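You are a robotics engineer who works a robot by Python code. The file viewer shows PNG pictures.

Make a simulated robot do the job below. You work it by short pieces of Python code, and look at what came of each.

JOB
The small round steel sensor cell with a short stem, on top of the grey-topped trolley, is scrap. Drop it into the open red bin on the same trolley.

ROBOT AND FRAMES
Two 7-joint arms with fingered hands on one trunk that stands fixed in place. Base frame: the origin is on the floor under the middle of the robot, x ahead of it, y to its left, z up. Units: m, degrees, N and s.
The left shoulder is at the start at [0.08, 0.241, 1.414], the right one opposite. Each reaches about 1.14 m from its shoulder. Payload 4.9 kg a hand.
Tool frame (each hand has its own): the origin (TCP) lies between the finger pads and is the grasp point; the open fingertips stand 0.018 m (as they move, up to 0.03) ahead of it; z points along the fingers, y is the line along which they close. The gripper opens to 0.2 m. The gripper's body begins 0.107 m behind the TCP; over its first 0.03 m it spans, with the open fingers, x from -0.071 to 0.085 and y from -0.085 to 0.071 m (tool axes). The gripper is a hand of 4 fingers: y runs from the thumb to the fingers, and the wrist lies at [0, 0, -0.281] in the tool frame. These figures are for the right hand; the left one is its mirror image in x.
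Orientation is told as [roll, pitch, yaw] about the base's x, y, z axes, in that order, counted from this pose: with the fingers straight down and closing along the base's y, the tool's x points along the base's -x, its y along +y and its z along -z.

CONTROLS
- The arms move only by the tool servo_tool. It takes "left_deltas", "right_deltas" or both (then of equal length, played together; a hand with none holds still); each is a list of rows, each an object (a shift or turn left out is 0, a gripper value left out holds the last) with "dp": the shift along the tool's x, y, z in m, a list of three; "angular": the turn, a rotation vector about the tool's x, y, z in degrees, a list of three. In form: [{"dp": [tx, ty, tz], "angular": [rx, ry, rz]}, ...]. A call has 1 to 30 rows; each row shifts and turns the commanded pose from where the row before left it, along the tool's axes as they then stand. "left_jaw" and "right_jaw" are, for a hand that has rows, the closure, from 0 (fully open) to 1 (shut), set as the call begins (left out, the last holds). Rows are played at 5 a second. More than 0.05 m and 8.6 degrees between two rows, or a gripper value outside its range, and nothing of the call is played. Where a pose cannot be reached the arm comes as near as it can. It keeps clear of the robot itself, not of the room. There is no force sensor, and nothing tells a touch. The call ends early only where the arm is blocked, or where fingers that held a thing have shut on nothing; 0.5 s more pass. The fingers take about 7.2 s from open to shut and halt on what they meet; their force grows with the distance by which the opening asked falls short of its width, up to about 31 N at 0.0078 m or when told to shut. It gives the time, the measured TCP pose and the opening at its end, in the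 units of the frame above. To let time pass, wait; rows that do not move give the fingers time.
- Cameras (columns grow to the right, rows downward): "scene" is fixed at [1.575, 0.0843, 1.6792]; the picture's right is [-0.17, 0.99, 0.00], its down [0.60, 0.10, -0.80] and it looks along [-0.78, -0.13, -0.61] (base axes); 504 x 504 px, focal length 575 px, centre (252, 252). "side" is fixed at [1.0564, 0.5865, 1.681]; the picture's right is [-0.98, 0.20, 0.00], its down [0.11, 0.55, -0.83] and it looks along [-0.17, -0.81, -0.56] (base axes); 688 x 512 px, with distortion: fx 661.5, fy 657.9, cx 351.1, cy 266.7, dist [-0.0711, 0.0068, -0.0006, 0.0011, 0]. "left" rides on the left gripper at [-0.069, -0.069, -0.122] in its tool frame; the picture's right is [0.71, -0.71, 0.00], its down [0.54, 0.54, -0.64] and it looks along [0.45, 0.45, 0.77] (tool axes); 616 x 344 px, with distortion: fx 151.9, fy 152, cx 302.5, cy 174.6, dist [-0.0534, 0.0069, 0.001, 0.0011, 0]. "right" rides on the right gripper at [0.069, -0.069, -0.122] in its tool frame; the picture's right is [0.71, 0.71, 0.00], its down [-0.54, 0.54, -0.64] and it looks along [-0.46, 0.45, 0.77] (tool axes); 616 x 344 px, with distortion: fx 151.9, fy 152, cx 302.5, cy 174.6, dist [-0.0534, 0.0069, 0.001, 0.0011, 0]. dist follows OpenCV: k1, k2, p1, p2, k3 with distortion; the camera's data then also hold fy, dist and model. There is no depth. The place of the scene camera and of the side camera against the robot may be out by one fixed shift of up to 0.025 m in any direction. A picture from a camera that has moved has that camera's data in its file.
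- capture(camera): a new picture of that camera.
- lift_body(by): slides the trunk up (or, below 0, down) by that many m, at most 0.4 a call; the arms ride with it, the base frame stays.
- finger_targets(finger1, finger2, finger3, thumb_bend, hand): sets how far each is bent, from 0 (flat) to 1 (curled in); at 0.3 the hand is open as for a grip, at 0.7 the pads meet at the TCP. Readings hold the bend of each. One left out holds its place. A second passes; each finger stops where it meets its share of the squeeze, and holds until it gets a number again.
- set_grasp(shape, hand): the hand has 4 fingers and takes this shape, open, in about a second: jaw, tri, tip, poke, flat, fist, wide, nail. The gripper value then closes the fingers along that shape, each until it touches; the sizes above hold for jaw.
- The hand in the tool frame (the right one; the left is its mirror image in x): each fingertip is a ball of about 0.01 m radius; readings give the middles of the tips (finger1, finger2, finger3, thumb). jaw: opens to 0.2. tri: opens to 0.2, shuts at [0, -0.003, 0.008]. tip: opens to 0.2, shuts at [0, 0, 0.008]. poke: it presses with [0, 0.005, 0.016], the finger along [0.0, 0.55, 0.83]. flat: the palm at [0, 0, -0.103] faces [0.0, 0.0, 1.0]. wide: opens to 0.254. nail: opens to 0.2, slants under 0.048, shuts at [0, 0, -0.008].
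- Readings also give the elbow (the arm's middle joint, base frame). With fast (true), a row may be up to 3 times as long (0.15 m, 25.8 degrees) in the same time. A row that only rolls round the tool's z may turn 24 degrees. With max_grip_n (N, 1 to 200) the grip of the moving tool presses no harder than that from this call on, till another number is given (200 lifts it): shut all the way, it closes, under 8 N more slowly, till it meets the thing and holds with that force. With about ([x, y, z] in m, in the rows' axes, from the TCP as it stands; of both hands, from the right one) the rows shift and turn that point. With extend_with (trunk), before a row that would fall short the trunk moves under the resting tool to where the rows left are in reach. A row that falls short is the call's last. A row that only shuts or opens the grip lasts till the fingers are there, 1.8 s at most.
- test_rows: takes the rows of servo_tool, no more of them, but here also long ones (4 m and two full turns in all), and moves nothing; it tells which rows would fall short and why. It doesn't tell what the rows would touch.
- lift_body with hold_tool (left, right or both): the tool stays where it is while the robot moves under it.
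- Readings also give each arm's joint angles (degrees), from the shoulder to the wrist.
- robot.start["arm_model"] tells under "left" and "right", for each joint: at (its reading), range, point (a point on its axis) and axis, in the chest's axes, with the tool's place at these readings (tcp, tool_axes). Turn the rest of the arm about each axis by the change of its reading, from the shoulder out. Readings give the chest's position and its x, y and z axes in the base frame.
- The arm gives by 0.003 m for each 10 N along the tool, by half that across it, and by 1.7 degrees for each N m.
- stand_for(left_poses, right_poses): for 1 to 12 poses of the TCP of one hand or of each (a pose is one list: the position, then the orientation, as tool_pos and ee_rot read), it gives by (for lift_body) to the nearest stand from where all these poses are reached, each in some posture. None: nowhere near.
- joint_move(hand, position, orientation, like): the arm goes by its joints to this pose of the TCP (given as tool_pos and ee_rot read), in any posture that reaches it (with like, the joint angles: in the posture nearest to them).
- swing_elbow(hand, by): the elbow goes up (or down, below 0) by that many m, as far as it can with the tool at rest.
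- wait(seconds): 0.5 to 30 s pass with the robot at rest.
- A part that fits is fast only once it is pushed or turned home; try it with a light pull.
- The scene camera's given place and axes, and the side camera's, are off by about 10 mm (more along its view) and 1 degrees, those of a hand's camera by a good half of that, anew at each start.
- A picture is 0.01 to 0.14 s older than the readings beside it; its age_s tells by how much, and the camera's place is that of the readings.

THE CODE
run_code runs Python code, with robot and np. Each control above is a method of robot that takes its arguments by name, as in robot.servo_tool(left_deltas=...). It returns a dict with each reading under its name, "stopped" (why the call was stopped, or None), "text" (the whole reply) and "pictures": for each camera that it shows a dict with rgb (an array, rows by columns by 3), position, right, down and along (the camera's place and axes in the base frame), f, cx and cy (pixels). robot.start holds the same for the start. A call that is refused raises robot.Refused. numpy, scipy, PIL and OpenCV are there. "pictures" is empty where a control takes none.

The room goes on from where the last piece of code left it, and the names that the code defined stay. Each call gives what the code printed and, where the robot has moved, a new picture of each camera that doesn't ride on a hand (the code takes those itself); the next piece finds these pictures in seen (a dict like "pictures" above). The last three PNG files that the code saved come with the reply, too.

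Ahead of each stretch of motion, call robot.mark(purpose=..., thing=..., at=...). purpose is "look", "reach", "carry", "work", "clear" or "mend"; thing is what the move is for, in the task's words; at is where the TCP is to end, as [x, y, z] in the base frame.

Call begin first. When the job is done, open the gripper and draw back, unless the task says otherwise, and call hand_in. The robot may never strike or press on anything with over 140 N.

Request:
begin()

```text
The code runs in /workdir/runs/start0.
t: 0.0
left_tool_pos: [0.7886, 0.2035, 1.3731]
left_ee_rot: [0.0, 0.0, 0.0]
left_opening: 0.1999
left_shape: jaw
left_bend: [0.3, 0.3, 0.3, 0.3]
left_fingertips: [[-0.1098, 0.0, 0.0077], [-0.0005, 0.1099, 0.0081], [0.1098, 0.0002, 0.0086], [-0.0001, -0.1096, 0.0077]]
left_joint angles: [32.9, 104.4, -76.9, 72.8, -79.9, 106.3, -47.0]
left_elbow: [0.4634, 0.4414, 1.5326]
right_tool_pos: [0.6992, -0.3084, 1.3748]
right_ee_rot: [-0.1, 0.1, -0.1]
right_opening: 0.1996
right_shape: jaw
right_bend: [0.3, 0.3, 0.3, 0.3]
right_fingertips: [[0.1097, 0.0003, 0.0077], [-0.0006, 0.1097, 0.0084], [-0.1087, 0.0003, 0.0089], [0.0001, -0.1101, 0.0075]]
right_joint angles: [-39.4, 106.8, 75.7, 91.0, 72.6, 103.3, 34.3]
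right_elbow: [0.436, -0.0032, 1.5524]
trunk travel left (down, up): [-0.432, 0.408]
chest position: [0.0079, 0.001, 1.4133]
chest axes: [[1.0, -0.0002, -0.0056], [0.0002, 1.0, -0.0011], [0.0056, 0.0011, 1.0]]
at 0 s; pictures: scene, side
```

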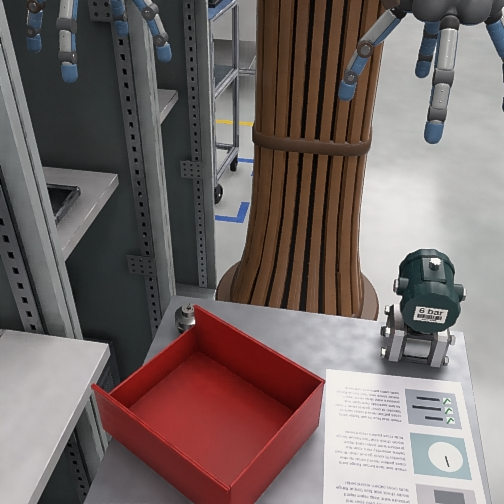

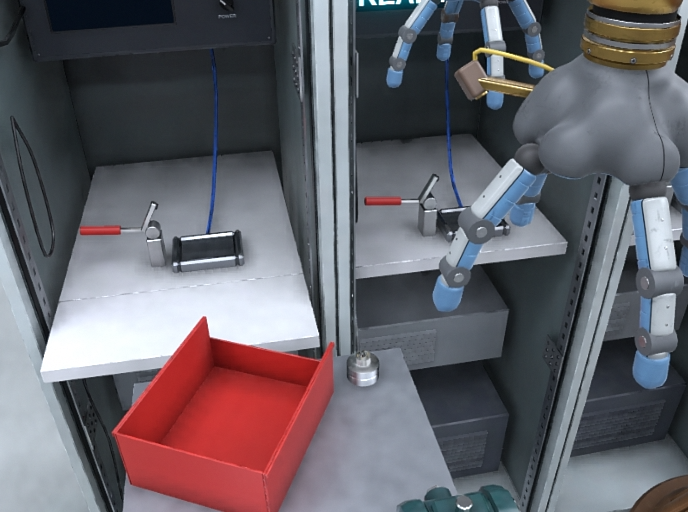

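```python
import cv2
from PIL import Image
print(robot.start.keys())
P=robot.start['pictures']
for k,v in P.items():
    print(k,{a:b for a,b in v.items() if a!='rgb'})
def crop(p,x0,y0,x1,y1,s,name):
    im=Image.fromarray(np.asarray(p['rgb']).astype(np.uint8)).crop((x0,y0,x1,y1)).resize(((x1-x0)*s,(y1-y0)*s),Image.BICUBIC); im.save(name)
crop(P['scene'],150,280,230,360,10,'a.png')
crop(P['side'],320,330,410,410,10,'b.png')
r=robot.capture(camera='right')
pr=r['pictures']['right']
print({a:b for a,b in pr.items() if a!='rgb'})
crop(pr,0,0,616,344,2,'c.png')
print(robot.start['arm_model'])
```

```text
dict_keys(['stopped', 'text', 't', 'left_tool_pos', 'left_ee_rot', 'left_opening', 'left_shape', 'left_bend', 'left_fingertips', 'left_joint angles', 'left_elbow', 'right_tool_pos', 'right_ee_rot', 'right_opening', 'right_shape', 'right_bend', 'right_fingertips', 'right_joint angles', 'right_elbow', 'trunk travel left (down, up)', 'chest position', 'chest axes', 'pictures', 'arm_model'])
scene {'position': array([1.575 , 0.0843, 1.6792]), 'right': array([-0.1695,  0.9855,  0.    ]), 'down': array([ 0.5979,  0.1028, -0.795 ]), 'along': array([-0.7835, -0.1347, -0.6066]), 'f': 574.7, 'cx': 252.0, 'cy': 252.0, 'age_s': 0.062}
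right {'position': array([ 0.6294, -0.3771,  1.4977]), 'right': array([-7.071e-01,  7.071e-01, -5.000e-04]), 'down': array([0.542 , 0.5425, 0.6418]), 'along': array([ 0.4541,  0.4536, -0.7669]), 'f': 151.9, 'cx': 302.5, 'cy': 174.6, 'fy': 152.0, 'dist': array([-0.0534,  0.0069,  0.001 ,  0.0011,  0.    ]), 'model': 'radial', 'age_s': 0.044}
left {'position': array([0.8574, 0.1353, 1.4952]), 'right': array([-7.081e-01, -7.061e-01,  3.000e-04]), 'down': array([-0.5409,  0.5428,  0.6424]), 'along': array([-0.4538,  0.4548, -0.7663]), 'f': 151.9, 'cx': 302.5, 'cy': 174.6, 'fy': 152.0, 'dist': array([-0.0534,  0.0069,  0.001 ,  0.0011,  0.    ]), 'model': 'radial', 'age_s': 0.022}
side {'position': array([1.0564, 0.5865, 1.681 ]), 'right': array([-0.9799,  0.1993,  0.    ]), 'down': array([ 0.1116,  0.5488, -0.8285]), 'along': array([-0.1651, -0.8118, -0.56  ]), 'f': 661.5, 'cx': 351.1, 'cy': 266.7, 'fy': 657.9, 'dist': array([-0.0711,  0.0068, -0.0006,  0.0011,  0.    ]), 'model': 'radial', 'age_s': 0.055}
{'position': array([ 0.6294, -0.3771,  1.4977]), 'right': array([-7.071e-01,  7.071e-01, -5.000e-04]), 'down': array([0.542 , 0.5425, 0.6418]), 'along': array([ 0.4541,  0.4536, -0.7669]), 'f': 151.9, 'cx': 302.5, 'cy': 174.6, 'fy': 152.0, 'dist': array([-0.0534,  0.0069,  0.001 ,  0.0011,  0.    ]), 'model': 'radial', 'age_s': 0.044}
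{'left': {'at': [32.93, 104.38, -76.86, 72.81, -79.87, 106.31, -47.03], 'range': [[-107.0, 107.0], [-66.0, 124.0], [-147.0, 147.0], [2.0, 147.0], [-164.0, 164.0], [-115.0, 115.0], [-172.0, 172.0]], 'point': [[0.0715, 0.2393, 0.1111], [0.0721, 0.2394, 0.0008], [0.181, 0.31, 0.0348], [0.4549, 0.4397, 0.1234], [0.5735, 0.3844, 0.1686], [0.7698, 0.2006, 0.2491], [0.7705, 0.2007, 0.1791]], 'axis': [[-0.0056, -0.0011, 1.0], [0.5436, -0.8393, 0.0021], [-0.8116, -0.5263, -0.2534], [0.3318, -0.0583, -0.9415], [-0.6992, 0.6548, -0.287], [0.6818, 0.7315, 0.0081], [-0.0102, -0.0015, 0.9999]], 'slides': [False, False, False, False, False, False, False], 'tcp': [0.7727, 0.201, -0.0316], 'tool_axes': [[-0.9999, 0.0002, -0.0102], [0.0002, 1.0, 0.0016], [0.0102, 0.0015, -0.9999]]}, 'right': {'at': [-39.43, 106.83, 75.67, 91.01, 72.63, 103.28, 34.27], 'range': [[-107.0, 107.0], [-66.0, 124.0], [-147.0, 147.0], [2.0, 147.0], [-164.0, 164.0], [-115.0, 115.0], [-172.0, 172.0]], 'point': [[0.0715, -0.2426, 0.1106], [0.0721, -0.2425, 0.0003], [0.1711, -0.1609, 0.0398], [0.4251, -0.0036, 0.1418], [0.5281, -0.0854, 0.1851], [0.6813, -0.3113, 0.2508], [0.6819, -0.3112, 0.1808]], 'axis': [[0.0056, 0.0011, -1.0], [0.6351, -0.7724, 0.0027], [0.7377, 0.6076, 0.2942], [0.3791, -0.0121, -0.9253], [0.5455, -0.8047, 0.234], [0.8265, 0.5628, 0.0086], [0.0096, 0.0011, -1.0]], 'slides': [False, False, False, False, False, False, False], 'tcp': [0.684, -0.3109, -0.0299], 'tool_axes': [[-1.0, 0.0004, -0.0096], [0.0004, 1.0, 0.0011], [0.0096, 0.0011, -1.0]]}}
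at 0 s; pictures: a.png, b.png, c.png
```

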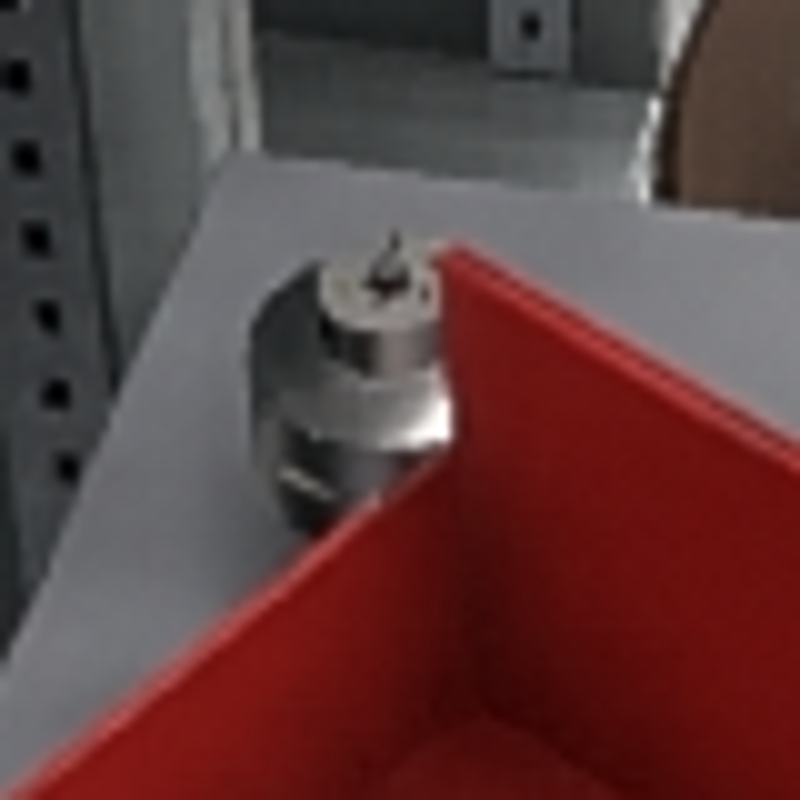

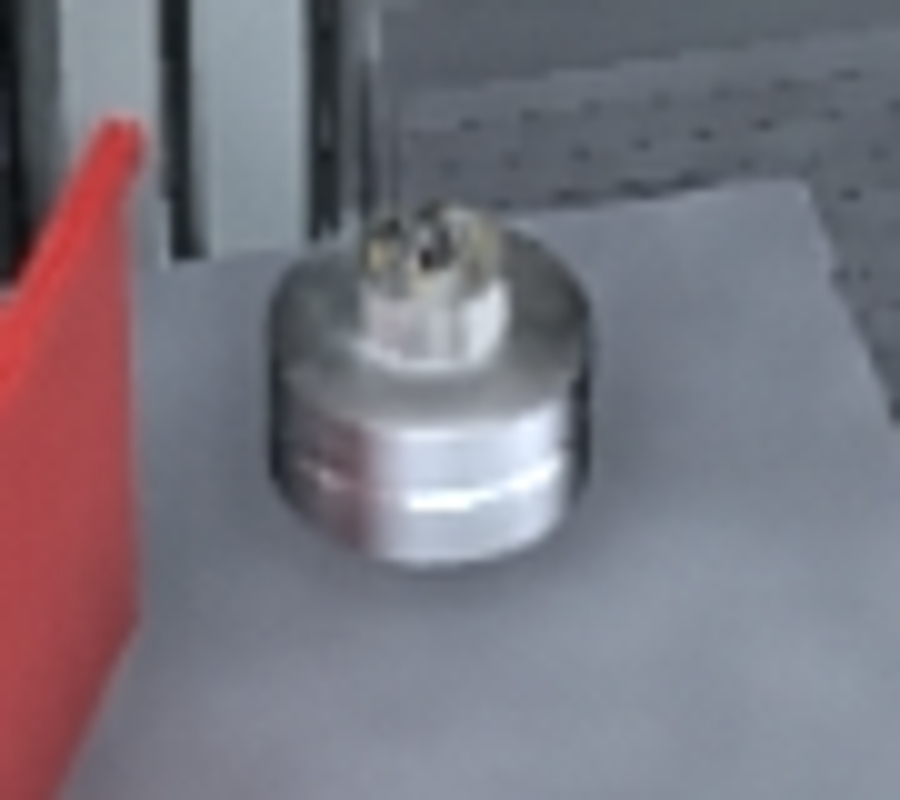

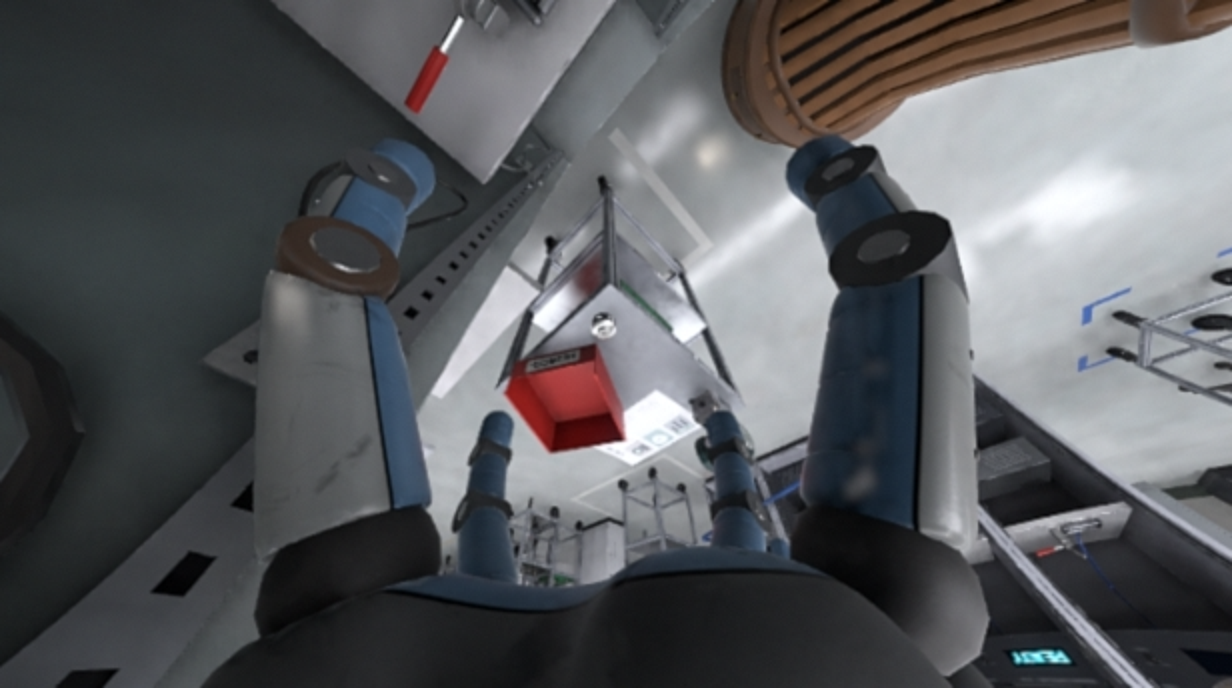

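```python
def K(p):
    return np.array([[p['f'],0,p['cx']],[0,p.get('fy',p['f']),p['cy']],[0,0,1.]]), np.array(p.get('dist',np.zeros(5)),float)
def ray(p,uv):
    k,d=K(p)
    n=cv2.undistortPointsIter(np.array([[uv]],float),k,d,None,None,(cv2.TERM_CRITERIA_COUNT|cv2.TERM_CRITERIA_EPS,100,1e-9))[0,0]
    v=n[0]*np.array(p['right'])+n[1]*np.array(p['down'])+np.array(p['along'])
    return np.array(p['position']),v/np.linalg.norm(v)
def proj(p,X):
    k,d=K(p); X=np.atleast_2d(X)-p['position']
    c=np.stack([X@p['right'],X@p['down'],X@p['along']],1)
    return cv2.projectPoints(c,np.zeros(3),np.zeros(3),k,d)[0][:,0]
def tri(obs):
    A=np.zeros((3,3));b=np.zeros(3)
    for p,uv in obs:
        o,v=ray(p,uv);M=np.eye(3)-np.outer(v,v);A+=M;b+=M@o
    X=np.linalg.solve(A,b)
    return X.round(4),[(proj(p,X)[0]-uv).round(1) for p,uv in obs]
def onz(p,uv,z):
    o,v=ray(p,uv);return (o+v*(z-o[2])/v[2]).round(4)
S,D=P['scene'],P['side']
print('stem top',tri([(S,(188.3,308.7)),(D,(363,355.5))]))
print('trolley corner',tri([(S,(173,295)),(D,(400.5,347.8))]), tri([(S,(173,295)),(D,(400.5,347.8)),(pr,(305.5,141.5))]))
print('bin c1',tri([(S,(195,304.5)),(D,(332,342))]),tri([(S,(195,304.5)),(D,(332,342)),(pr,(298,172.5))]))
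print('bin c2',tri([(S,(93,385)),(D,(205,317))]))
print('bin c3',tri([(S,(229,490)),(D,(113,432))]))
print('bin c4',tri([(S,(324,381)),(D,(268,476))]))
crop(pr,240,120,380,240,8,'a.png')
crop(P['left'],0,0,616,344,2,'b.png')
crop(D,0,0,688,512,2,'c.png')
```

```text
stem top (array([ 0.8898, -0.1426,  1.0138]), [array([0.1, 0.1]), array([ 0.1, -0.1])])
trolley corner (array([ 0.8159, -0.1941,  0.9722]), [array([0.1, 0.1]), array([ 0. , -0.1])]) (array([ 0.8176, -0.1853,  0.9791]), [array([ 4.1, -1.6]), array([0.6, 0.3]), array([-2.3, -0.6])])
bin c1 (array([ 0.9411, -0.114 ,  1.0738]), [array([0.2, 0.3]), array([ 0.2, -0.4])]) (array([ 0.9194, -0.1283,  1.0481]), [array([-4.1,  2.1]), array([13.4,  4.8]), array([-3.,  3.])])
bin c2 (array([ 1.1157, -0.2101,  1.0713]), [array([0.2, 0.4]), array([ 0.2, -0.4])])
bin c3 (array([ 1.2315e+00, -1.2000e-03,  1.0719e+00]), [array([-0.1, -0.1]), array([-0.1,  0.2])])
bin c4 (array([1.0523, 0.094 , 1.0663]), [array([0.3, 0.5]), array([ 0.3, -0.5])])
at 0 s; pictures: a.png, b.png, c.png
```

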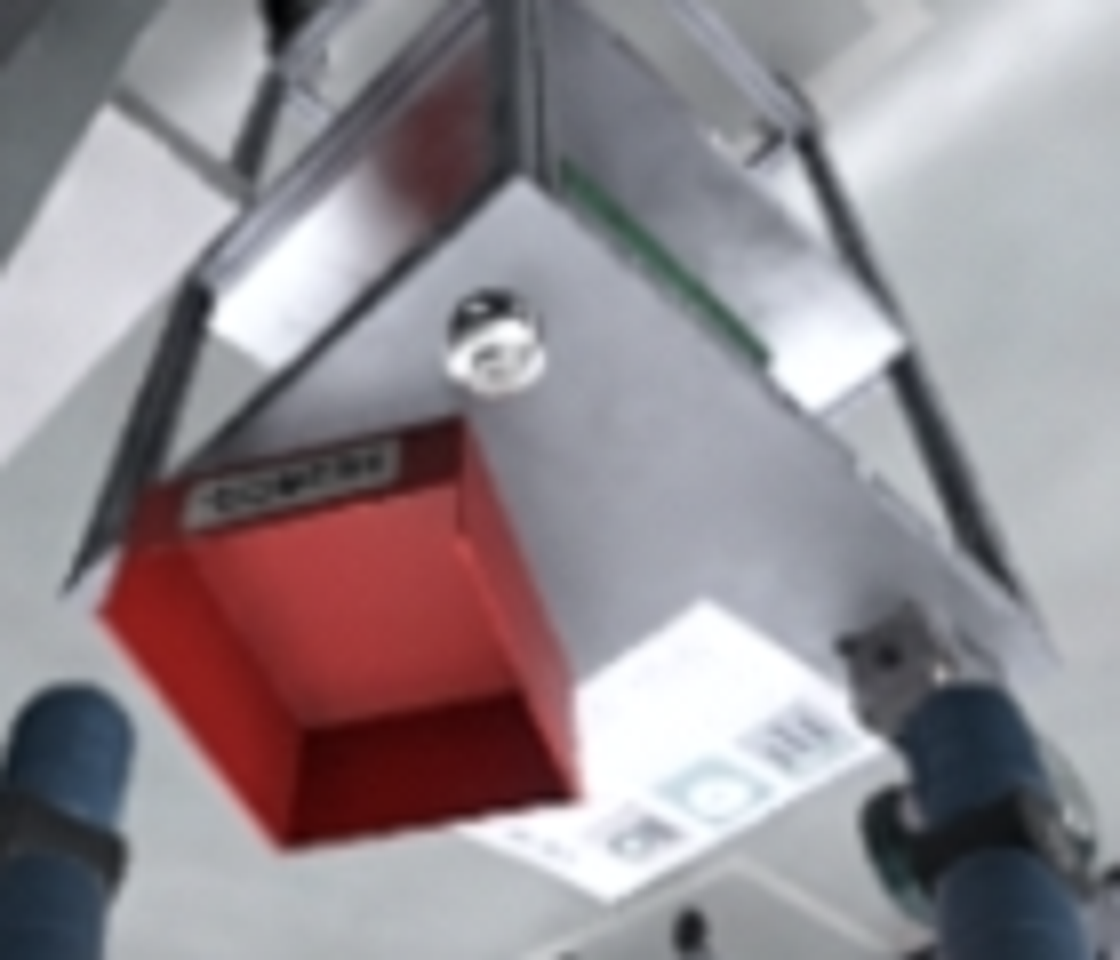

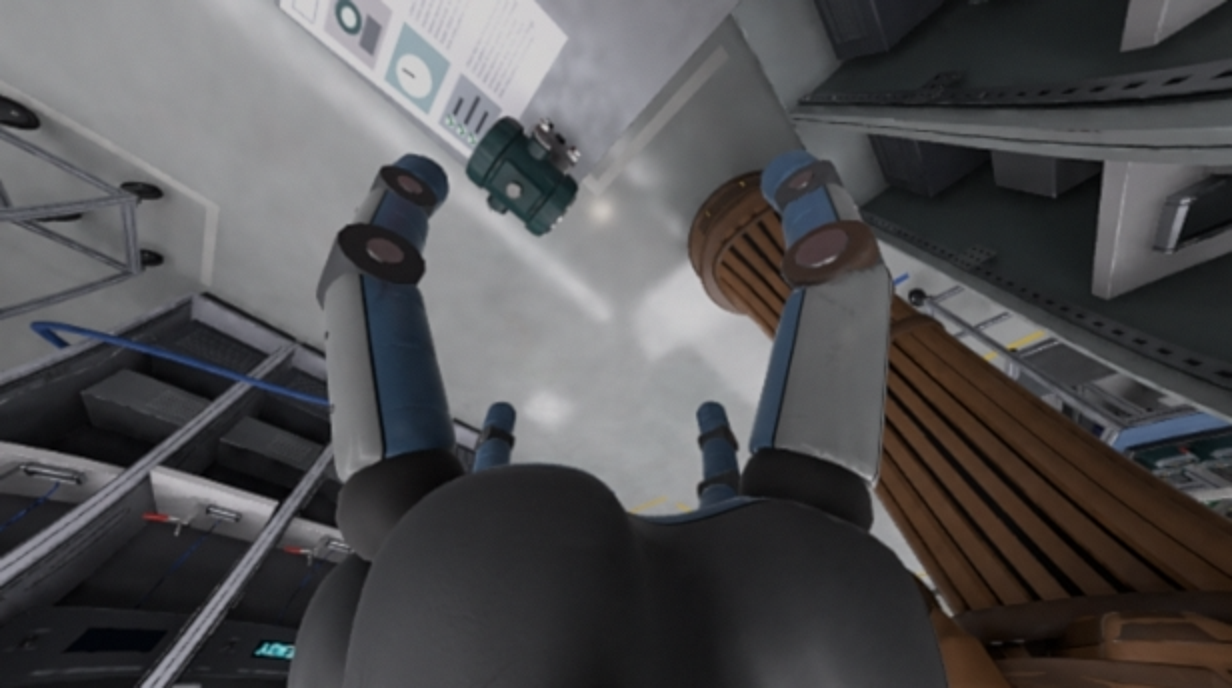

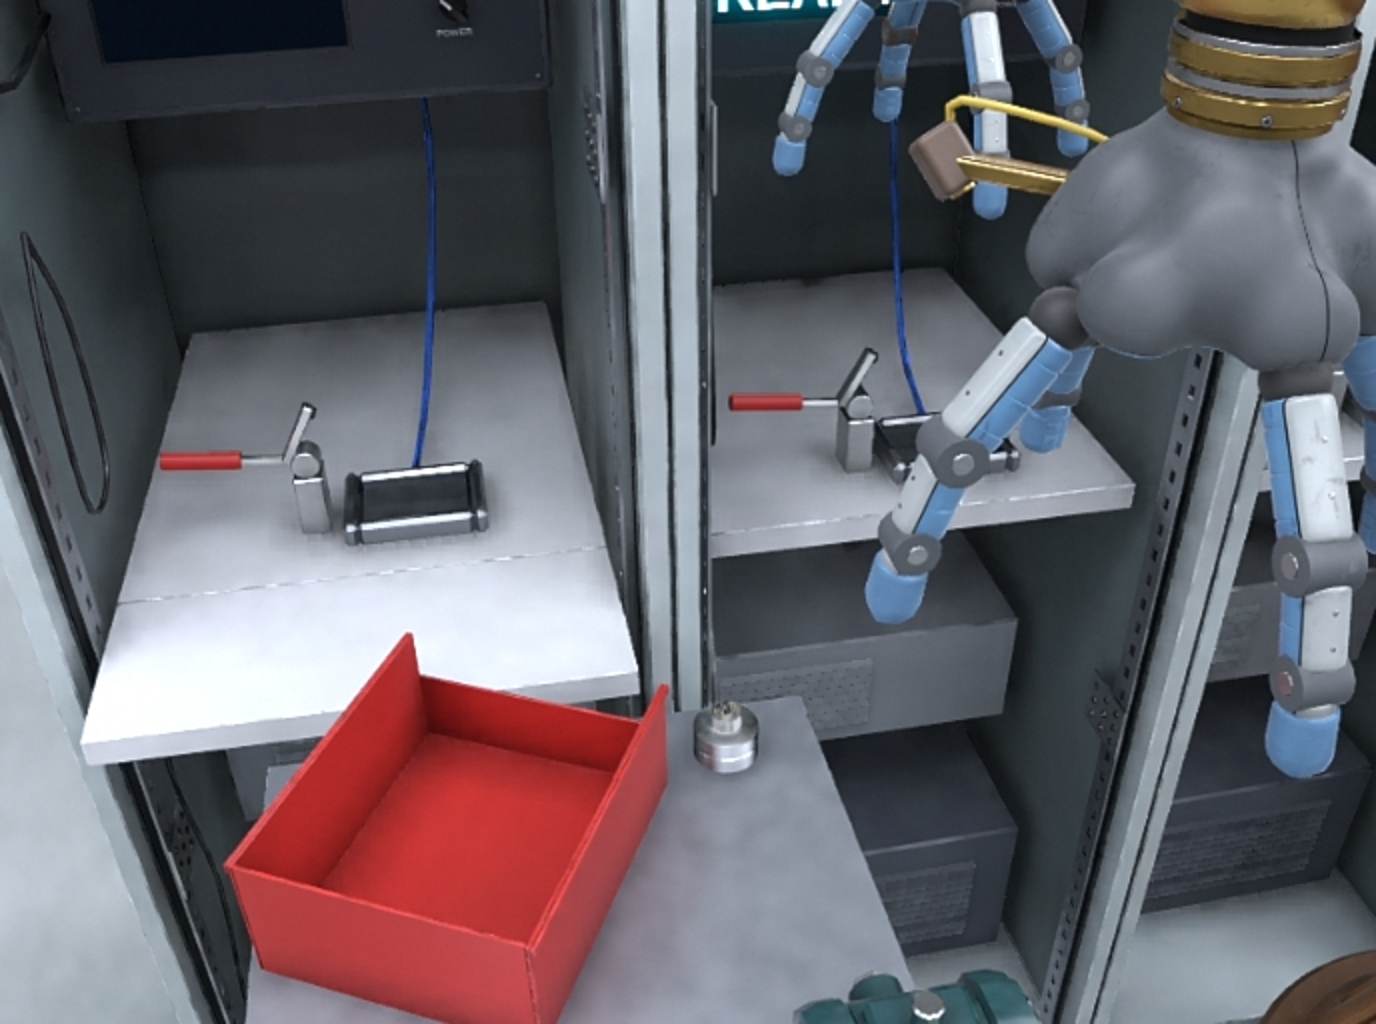

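```python
from scipy.spatial.transform import Rotation as Rot
R0=np.diag([-1.,1,-1])
def RR(rpy): return Rot.from_euler('xyz',rpy,degrees=True).as_matrix()@R0
st=robot.start
tips={h:np.array(st[h+'_tool_pos'])+np.array(st[h+'_fingertips'])@RR(st[h+'_ee_rot']).T for h in('left','right')}
def over(p,pts,box,s,name,rad=None):
    x0,y0,x1,y1=box
    im=np.array(Image.fromarray(np.asarray(p['rgb']).astype(np.uint8)).crop(box).resize(((x1-x0)*s,(y1-y0)*s),Image.BICUBIC))
    for X,uv in zip(np.atleast_2d(pts),proj(p,pts)):
        c=(int(round((uv[0]-x0)*s)),int(round((uv[1]-y0)*s)))
        if abs(c[0])<1e5 and abs(c[1])<1e5:
            cv2.circle(im,c,2,(0,255,0),-1)
            if rad: cv2.circle(im,c,int(abs(rad*p['f']/((X-p['position'])@p['along'])*s)),(255,255,0),1)
    Image.fromarray(im).save(name)
allt=np.vstack([tips['left'],tips['right']])
print(allt.round(4)); print(proj(S,allt).round(1)); print(proj(D,allt).round(1))
over(S,allt,(0,0,504,170),3,'a.png',0.01)
over(D,allt,(360,0,688,400),3,'b.png',0.01)
over(pr,np.vstack([tips['right'],[[0.8898,-0.1426,1.0138],[0.8159,-0.1941,0.9722],[0.9411,-0.114,1.0738],[1.1157,-0.2101,1.0713],[1.2315,-0.0012,1.0719],[1.0523,0.094,1.0663]]]),(160,50,460,260),4,'c.png')
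print('shelf corner',tri([(S,(108,345)),(D,(318.5,335))]))
print('shelf2 corner',tri([(S,(117,174)),(D,(566,242))]))
```

```text
[[ 0.8984  0.2035  1.3654]
 [ 0.7891  0.3134  1.365 ]
 [ 0.6788  0.2037  1.3645]
 [ 0.7887  0.0939  1.3654]
 [ 0.5895 -0.3079  1.3673]
 [ 0.7    -0.1987  1.3662]
 [ 0.8079 -0.3083  1.3657]
 [ 0.6989 -0.4185  1.3675]]
[[441.4 135.5]
 [518.  106.3]
 [428.7  72.9]
 [353.9  95.2]
 [127.6  35.8]
 [169.8  61.1]
 [ 77.1  81.9]
 [ 40.6  52.3]]
[[452.  309.7]
 [656.1 386.5]
 [697.8 278.3]
 [525.3 225.8]
 [538.   78.4]
 [496.3 109.5]
 [396.6  88.1]
 [444.9  60.5]]
shelf corner (array([ 0.9376, -0.2767,  0.9517]), [array([0.1, 0.1]), array([ 0. , -0.1])])
shelf2 corner (array([ 0.3862, -0.4633,  0.9591]), [array([0.2, 0.5]), array([ 0.2, -0.6])])
at 0 s; pictures: a.png, b.png, c.png
```

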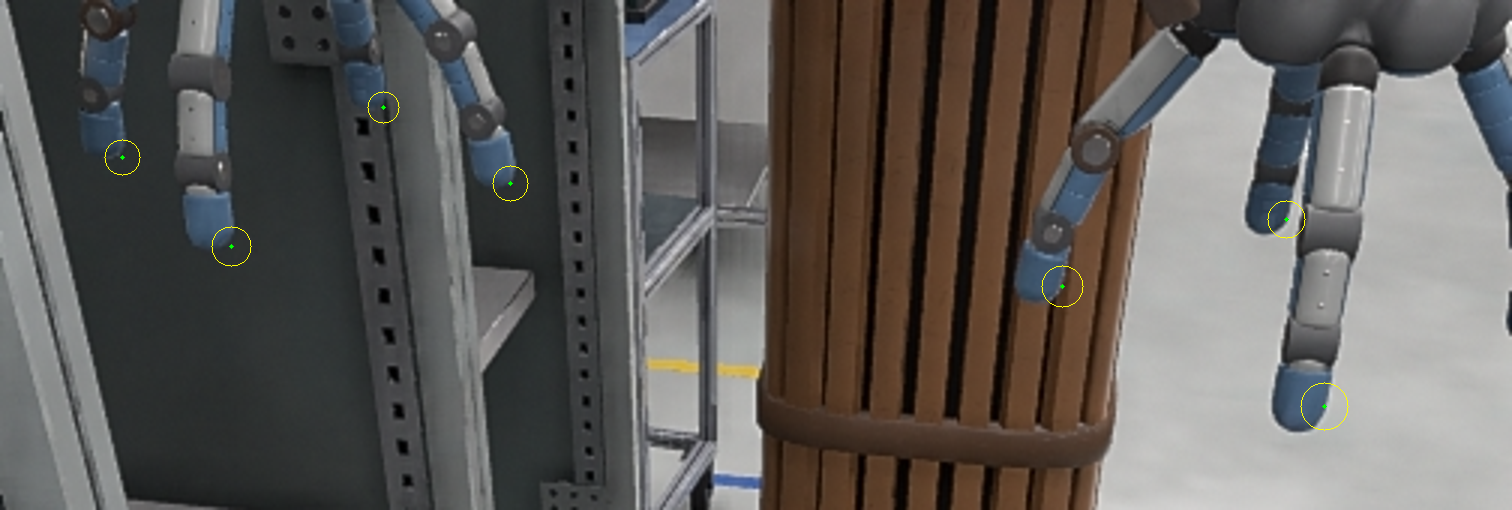

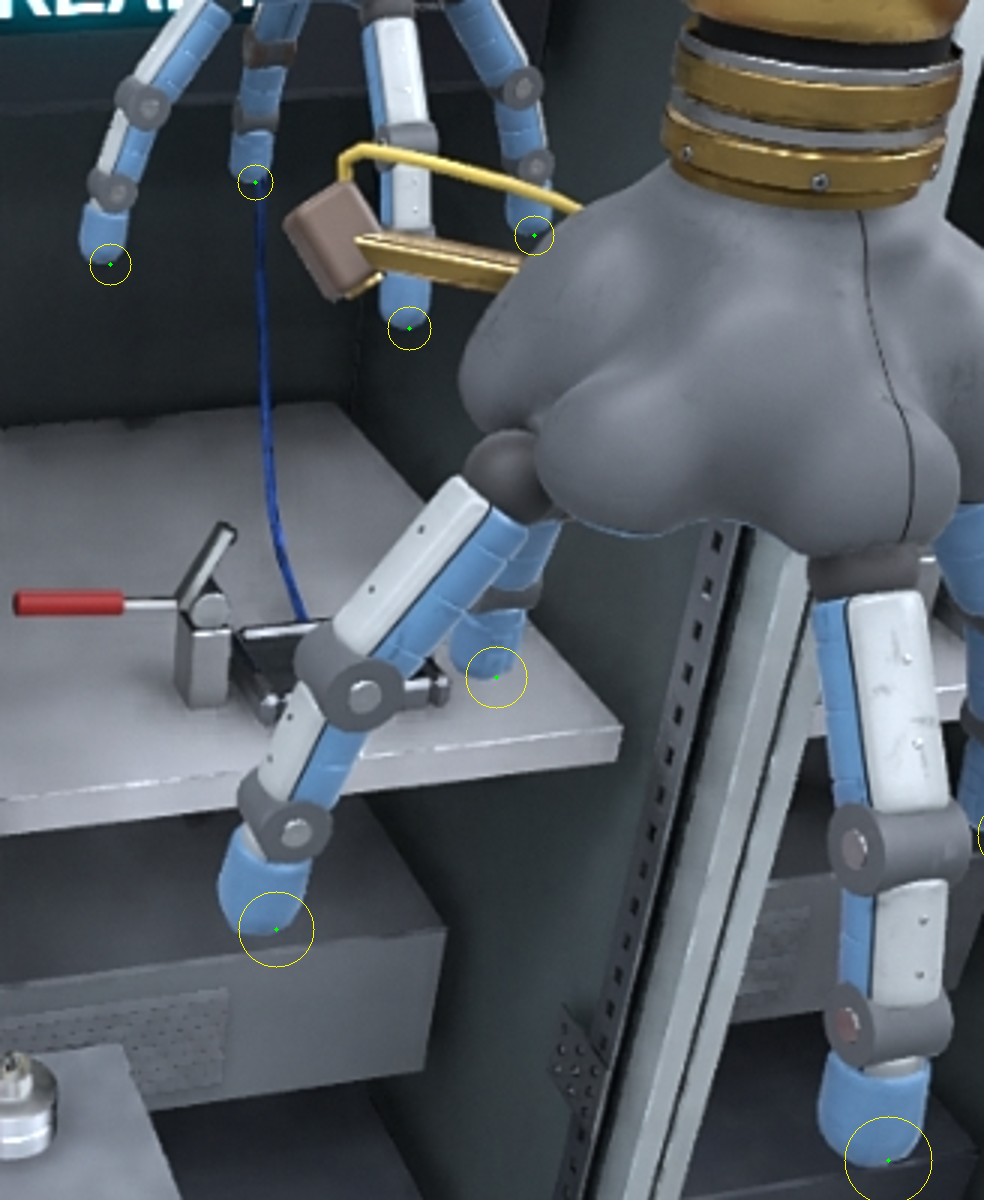

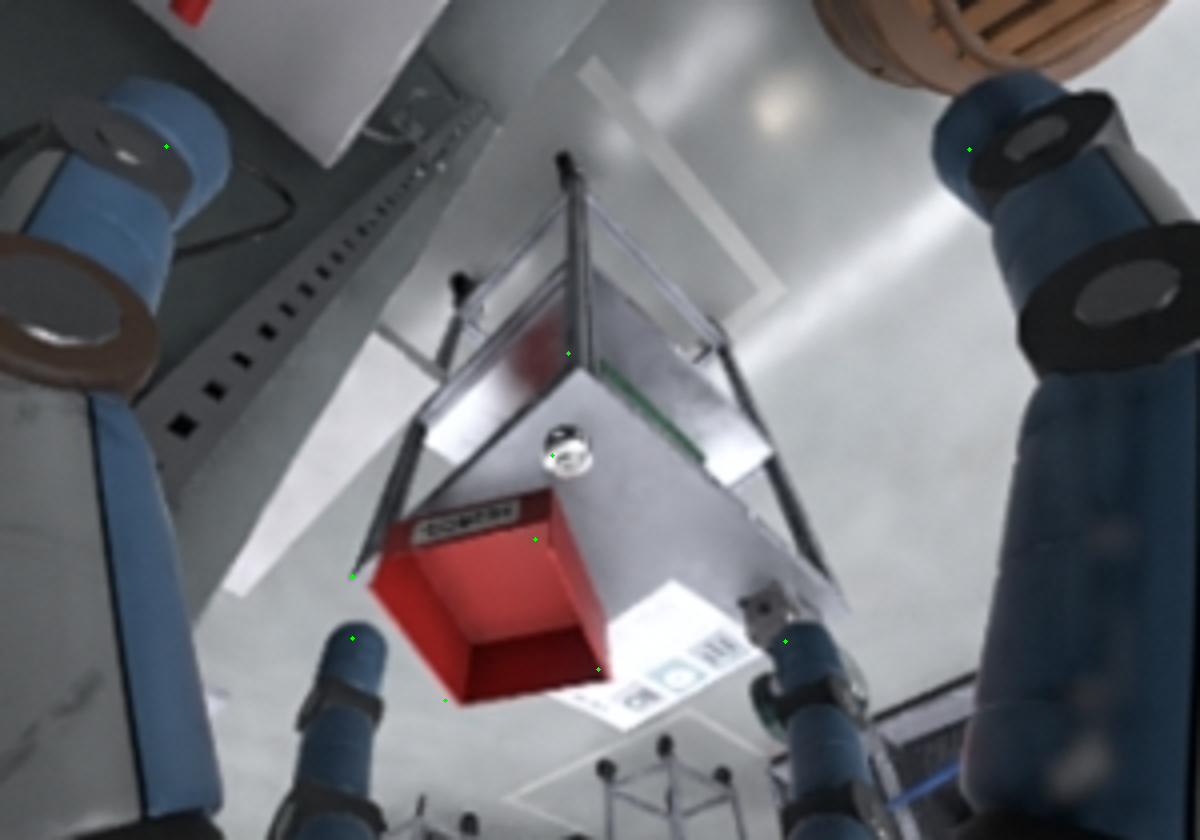

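```python
from scipy.optimize import least_squares
def adj(p,x):
    q=dict(p); B=np.stack([p['right'],p['down'],p['along']],1)
    q['position']=p['position']+B@x[:3]
    B2=B@Rot.from_rotvec(x[3:6]).as_matrix()
    q['right'],q['down'],q['along']=B2.T
    return q
pics={'S':(S,'S'),'D':(D,'D'),'r0':(pr,'R'),'l0':(P['left'],'L')}
known=[('S',allt[0],(433,135.7)),('S',allt[2],(422,71.7)),('S',allt[3],(345.7,93.7)),('S',allt[4],(121.7,30)),('S',allt[5],(164.3,55.7)),('S',allt[6],(69.7,76)),('S',allt[7],(34,46)),
('D',allt[0],(446.7,299.3)),('D',allt[1],(650.7,373.7)),('D',allt[3],(521.3,216.3)),('D',allt[4],(536,72)),('D',allt[5],(495,102.3)),('D',allt[6],(394,81)),('D',allt[7],(443.3,55)),
('r0',allt[6],(249,211.3)),('r0',allt[5],(360.5,211.3))]
feat={'stem':[('S',(188.3,308.7)),('D',(363,355.5)),('r0',(302.2,165.2))],
'tc':[('S',(173,295)),('D',(400.5,347.8)),('r0',(305.3,141.8)),('l0',(366,7))],
'c1':[('S',(195,304.5)),('D',(332,342)),('r0',(297.6,187.5))],
'c2':[('S',(93,385)),('D',(205,317)),('r0',(252.3,196.3))],
'c3':[('S',(229,490)),('D',(113,432)),('r0',(275.3,226.7))],
'c4':[('S',(324,381)),('D',(268,476)),('r0',(312.7,220))],
'c1b':[('D',(333.7,392.5)),('r0',(298.2,172.2))],
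'paper':[('S',(326.5,369.5)),('r0',(328,195)),('l0',(284,19))],
'sh':[('S',(108,345)),('D',(318.5,335)),('r0',(270,146.3))],
'sh2':[('S',(117,174)),('D',(566,242))]}
feat['tc']=feat['tc'][:3]
def bundle():
    names=list(feat); idx={'S':0,'D':6,'R':12,'L':18}
    X0=np.array([tri([(pics[c][0],uv) for c,uv in feat[n]])[0] for n in names])
    def cams(x):
        out={}
        for k,(p,t) in pics.items():
            q=adj(p,x[idx[t]:idx[t]+6])
            if t in 'SD': q['position']=q['position']+x[24:27]
            out[k]=q
        return out
    def res(x):
        c=cams(x); r=[]
        for t,s in (('S',1),('D',1),('R',.6),('L',.6)):
            r+=list(x[idx[t]:idx[t]+6]/(s*np.array([.006,.006,.01,.012,.012,.012])))
        r+=list(x[24:27]/.012)
        for k,X,uv in known: r+=list((proj(c[k],X)[0]-uv)/1.2)
        for i,n in enumerate(names):
            for k,uv in feat[n]: r+=list((proj(c[k],x[27+3*i:30+3*i])[0]-uv)/.7)
        return np.array(r)
    s=least_squares(res,np.r_[np.zeros(27),X0.ravel()],x_scale=0.01)
    cov=np.linalg.inv(s.jac.T@s.jac); sd=np.sqrt(np.diag(cov))
    c=cams(s.x); F={n:s.x[27+3*i:30+3*i] for i,n in enumerate(names)}
    print('cost',s.cost); print(s.x[:24].reshape(4,6).round(4),s.x[24:27].round(4))
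    for i,n in enumerate(names): print(n,F[n].round(4),sd[27+3*i:30+3*i].round(4),[(k,(proj(c[k],F[n])[0]-uv).round(1).tolist()) for k,uv in feat[n]])
    return c,F,s.x
C,F,xs=bundle()
# cabinet post
for uv in [(320,200),(335,200),(352,200),(313,0),(333,0),(352,0)]:
    o,v=ray(C['D'],uv); print(uv,[(o+v*(y-o[1])/v[1]).round(3) for y in(-.3,-.35,-.4)])
for uv in [(285,82),(235,160),(210,205),(204,178),(277,77)]:
    o,v=ray(C['r0'],uv); print(uv,[(o+v*(x-o[0])/v[0]).round(3) for x in(.85,.9)])
print(robot.stand_for(right_poses=[[0.89,-0.135,1.0,0,0,-16],[1.07,-0.06,1.1,0,0,-16]]))
print(robot.stand_for(right_poses=[[0.89,-0.135,1.0,0,0,-16],[1.04,-0.07,1.05,0,0,-16]]))
print(robot.stand_for(right_poses=[[0.89,-0.135,1.0,0,0,-16]]))
```

```text
cost 12.654165571425494
[[ 0.0011 -0.0009  0.     -0.0053  0.0058 -0.0112]
 [ 0.0001  0.0012 -0.0001 -0.0059 -0.0022  0.0008]
 [-0.0023 -0.0002  0.0041  0.0044 -0.0047  0.0032]
 [ 0.0002 -0.002  -0.0062  0.0065 -0.0001  0.0007]] [-0.0025  0.0065 -0.001 ]
stem [ 0.8906 -0.1283  1.01  ] [0.0019 0.0017 0.0021] [('S', [-0.4, -0.0]), ('D', [0.5, 0.3]), ('r0', [-0.6, 0.9])]
tc [ 0.8188 -0.1781  0.9698] [0.0021 0.0018 0.0023] [('S', [-0.1, -0.2]), ('D', [-0.2, 0.2]), ('r0', [0.3, -0.1])]
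c1 [ 0.9424 -0.0993  1.0714] [0.0017 0.0016 0.0019] [('S', [0.2, 0.2]), ('D', [0.0, -0.2]), ('r0', [-0.1, -0.1])]
c2 [ 1.1162 -0.1951  1.0682] [0.0018 0.002  0.0024] [('S', [0.0, 0.0]), ('D', [0.0, -0.0]), ('r0', [-0.0, 0.0])]
c3 [1.2308 0.0134 1.0709] [0.0019 0.0019 0.0026] [('S', [-0.3, -0.4]), ('D', [-0.2, 0.5]), ('r0', [-0.5, 0.2])]
c4 [1.0527 0.1084 1.0667] [0.0017 0.0014 0.0021] [('S', [0.4, 0.4]), ('D', [0.1, -0.5]), ('r0', [0.2, -0.4])]
c1b [ 0.9423 -0.0969  0.9742] [0.002  0.0027 0.0031] [('D', [-0.1, -0.0]), ('r0', [0.3, -0.1])]
paper [0.9455 0.1128 0.9697] [0.0028 0.0015 0.0034] [('S', [0.2, -0.0]), ('r0', [0.1, -0.3]), ('l0', [0.0, -0.2])]
sh [ 0.9403 -0.2594  0.9494] [0.0021 0.0021 0.0026] [('S', [-0.0, -0.5]), ('D', [-0.4, 0.4]), ('r0', [0.0, -0.4])]
sh2 [ 0.3916 -0.447   0.9524] [0.005  0.0049 0.0043] [('S', [-0.0, -0.0]), ('D', [-0.0, 0.0])]
(320, 200) [array([ 0.924, -0.3  ,  1.188]), array([ 0.916, -0.35 ,  1.16 ]), array([ 0.909, -0.4  ,  1.133])]
(335, 200) [array([ 0.9  , -0.3  ,  1.185]), array([ 0.891, -0.35 ,  1.157]), array([ 0.883, -0.4  ,  1.13 ])]
(352, 200) [array([ 0.873, -0.3  ,  1.182]), array([ 0.863, -0.35 ,  1.154]), array([ 0.853, -0.4  ,  1.126])]
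(313, 0) [array([ 0.925, -0.3  ,  1.486]), array([ 0.918, -0.35 ,  1.475]), array([ 0.91 , -0.4  ,  1.464])]
(333, 0) [array([ 0.898, -0.3  ,  1.485]), array([ 0.89 , -0.35 ,  1.474]), array([ 0.881, -0.4  ,  1.463])]
(352, 0) [array([ 0.873, -0.3  ,  1.484]), array([ 0.863, -0.35 ,  1.473]), array([ 0.853, -0.4  ,  1.462])]
(285, 82) [array([ 0.85 , -0.349,  0.212]), array([ 0.9  , -0.342, -0.083])]
(235, 160) [array([ 0.85 , -0.354,  1.243]), array([ 0.9  , -0.349,  1.185])]
(210, 205) [array([ 0.85 , -0.352,  1.357]), array([ 0.9  , -0.346,  1.325])]
(204, 178) [array([ 0.85 , -0.38 ,  1.319]), array([ 0.9  , -0.381,  1.279])]
(277, 77) [array([ 0.85 , -0.409,  0.3  ]), array([ 0.9  , -0.417,  0.025])]
{'stopped': None, 'text': 'by: None', 'by': None, 'pictures': {}}
{'stopped': None, 'text': 'by: None', 'by': None, 'pictures': {}}
{'stopped': None, 'text': 'by: -0.1', 'by': -0.1, 'pictures': {}}
at 0 s; pictures: scene, side
```

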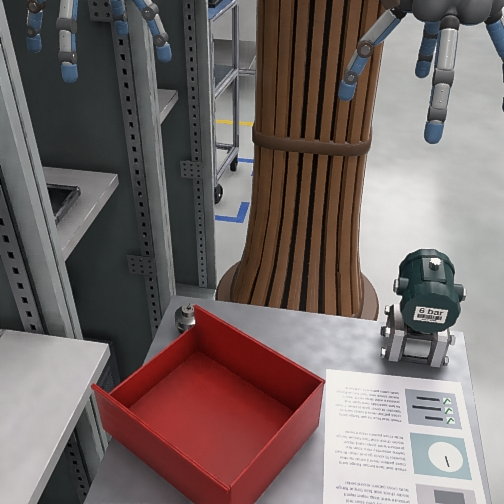

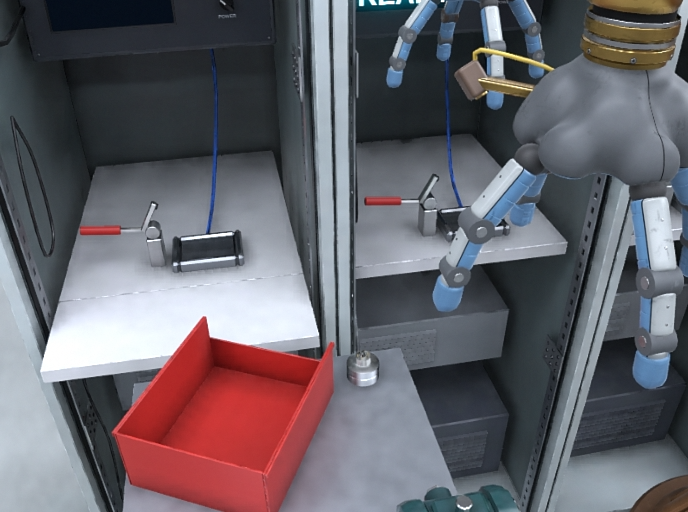

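```python
from scipy.spatial.transform import Slerp
def rows_from(p0,Ra,poses):
    rows=[];p=np.array(p0,float);R=Ra
    for q,Q in poses:
        rows.append({'dp':(R.T@(np.array(q)-p)).tolist(),'angular':Rot.from_matrix(R.T@Q).as_rotvec(degrees=True).tolist()})
        p=np.array(q,float);R=Q
    return rows
p0=np.array(st['right_tool_pos']);Ra=RR(st['right_ee_rot'])
Rg=RR([0,0,-20])
def tilt(a,az=11,R=None):
    ax=np.array([np.sin(np.radians(az)),-np.cos(np.radians(az)),0])
    return Rot.from_rotvec(ax*a,degrees=True).as_matrix()@(Rg if R is None else R)
print(tilt(35)[:,2])
for a,pd in[(35,(1.06,-.05,1.07)),(30,(1.05,-.055,1.06)),(25,(1.04,-.06,1.06))]:
    t=robot.test_rows(right_deltas=rows_from(p0,Ra,[((.8906,-.128,1.12),Rg),((.8906,-.128,1.0),Rg),((.8906,-.128,1.14),Rg),((pd[0],pd[1],1.14),tilt(a)),(pd,tilt(a))]))
    print(a,pd,t['text'])
print('transmitter top',tri([(C['S'],(435,262)),(C['D'],(464,502))]))
def circ(c,r,z,n=24): return np.array([[c[0]+r*np.cos(a),c[1]+r*np.sin(a),z] for a in np.linspace(0,2*np.pi,n,endpoint=False)])
cc=(0.8912,-0.128)
M=np.vstack([circ(cc,.0245,.970),circ(cc,.0245,.997),circ(cc,.011,1.011,12)])
over(C['D'],M,(320,330,410,410),10,'a.png')
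over(C['S'],M,(150,280,230,360),10,'b.png')
```

```text
[ 0.56303822  0.10944354 -0.81915204]
35 (1.06, -0.05, 1.07) every row is in reach
right fingertips at the last pose, as now bent (base frame): [[0.977, -0.008, 1.013], [1.09, 0.052, 1.099], [1.149, -0.089, 1.12], [1.036, -0.15, 1.034]]
30 (1.05, -0.055, 1.06) every row is in reach
right fingertips at the last pose, as now bent (base frame): [[0.962, -0.014, 1.009], [1.082, 0.047, 1.084], [1.143, -0.094, 1.103], [1.022, -0.156, 1.027]]
25 (1.04, -0.06, 1.06) every row is in reach
right fingertips at the last pose, as now bent (base frame): [[0.948, -0.02, 1.016], [1.074, 0.042, 1.08], [1.136, -0.098, 1.095], [1.01, -0.161, 1.031]]
transmitter top (array([0.8797, 0.2483, 1.1592]), [array([-0.2, -0.4]), array([-0.2,  0.6])])
at 0 s; pictures: scene, side, a.png, b.png
```

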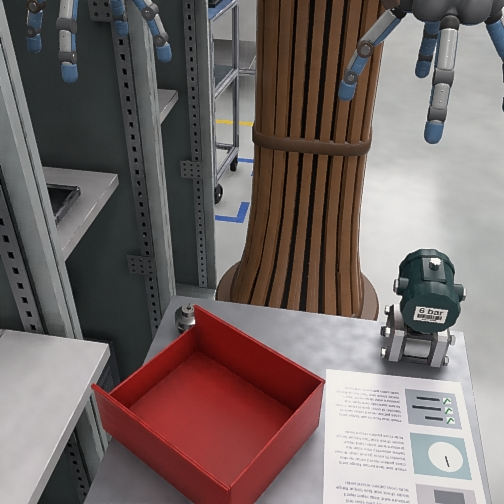

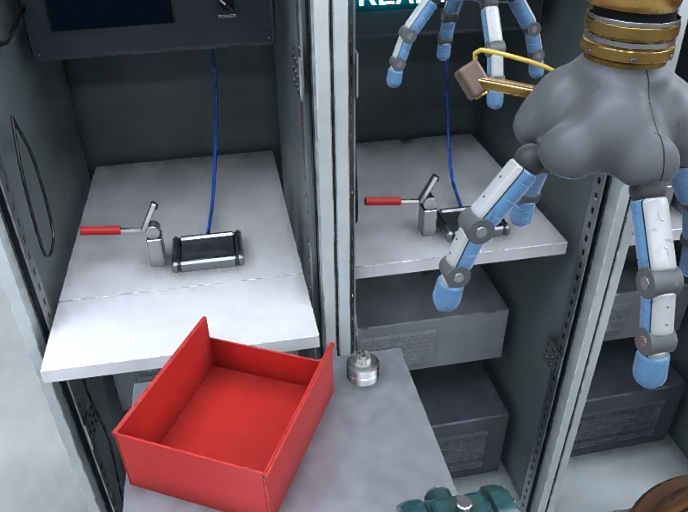

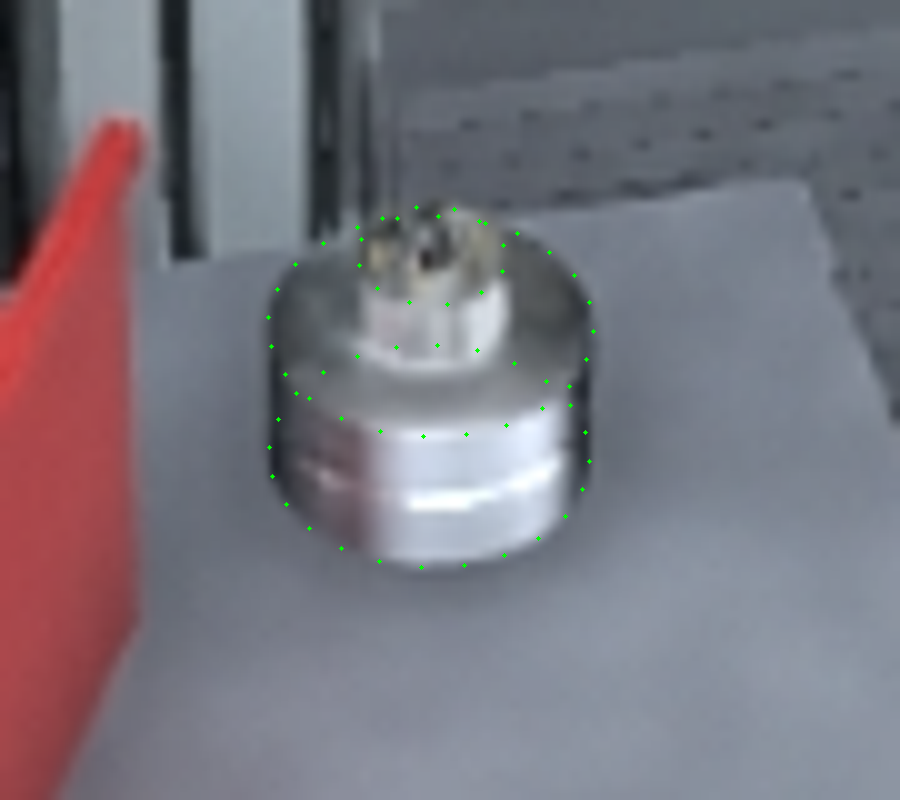

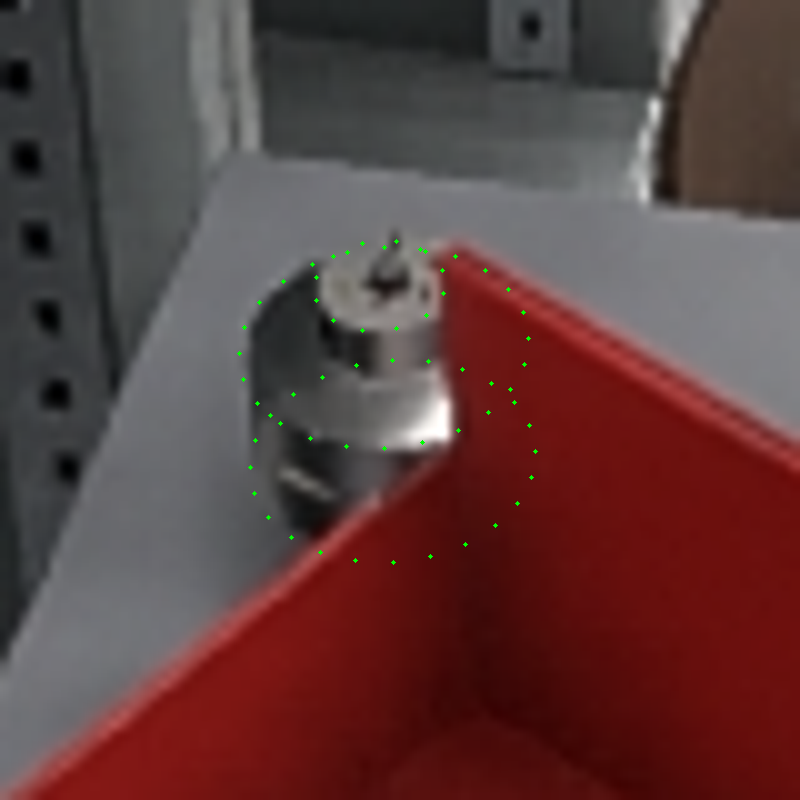

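```python
def ease(n):
    t=np.arange(1,n+1)/n; return t*t*(3-2*t)
def bez(ctrl,s):
    c=np.array(ctrl,float)
    while len(c)>1: c=c[:-1]*(1-s)+c[1:]*s
    return c[0]
def show(r):
    print({k:r[k] for k in r if k.startswith('right') or k in('stopped','t','chest position')})
pre=np.array([0.891,-0.1278,1.115])
sl=Slerp([0,1],Rot.from_matrix([Ra,Rg]))
poses=[(bez([p0,(0.76,-0.19,1.33),(0.885,-0.128,1.23),pre],s),sl(s).as_matrix()) for s in ease(18)]
rows=rows_from(p0,Ra,poses)
print(max(np.linalg.norm(x['dp']) for x in rows))
robot.mark(purpose='reach',thing='steel sensor cell',at=pre.tolist())
r=robot.servo_tool(right_deltas=rows,right_jaw=0.6)
show(r)
pc,Rc=pre.copy(),Rg.copy()
rr=robot.capture(camera='right');p1=rr['pictures']['right']
print(rr['text'])
M=np.vstack([circ(cc,.024,.970),circ(cc,.024,.998),circ(cc,.011,1.011,12)])
q1=adj(p1,xs[12:18])
over(q1,np.vstack([M]+list(F.values())),(0,0,616,344),2,'a.png')
over(q1,np.vstack([M]+list(F.values())),(240,50,380,240),6,'b.png')
```

```text
0.03379487640296027
{'stopped': None, 't': 4.8, 'right_tool_pos': [0.8894, -0.1282, 1.1178], 'right_ee_rot': [0.1, 0.1, -19.8], 'right_opening': 0.0793, 'right_shape': 'jaw', 'right_bend': [0.54, 0.54, 0.54, 0.54], 'right_fingertips': [[0.0503, 0.0006, 0.0086], [0.0002, 0.0493, 0.0075], [-0.0502, 0.0003, 0.0081], [-0.0001, -0.05, 0.0096]], 'right_joint angles': [-32.9, 90.5, 92.7, 52.2, 88.2, 87.9, 90.6], 'right_elbow': [0.4783, -0.035, 1.4173], "right joints allow a turn about the tool's z of": [80.0, -260.0], 'chest position': [0.0086, 0.0015, 1.4133]}
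taken
at 5 s; pictures: scene, side, a.png, b.png
```

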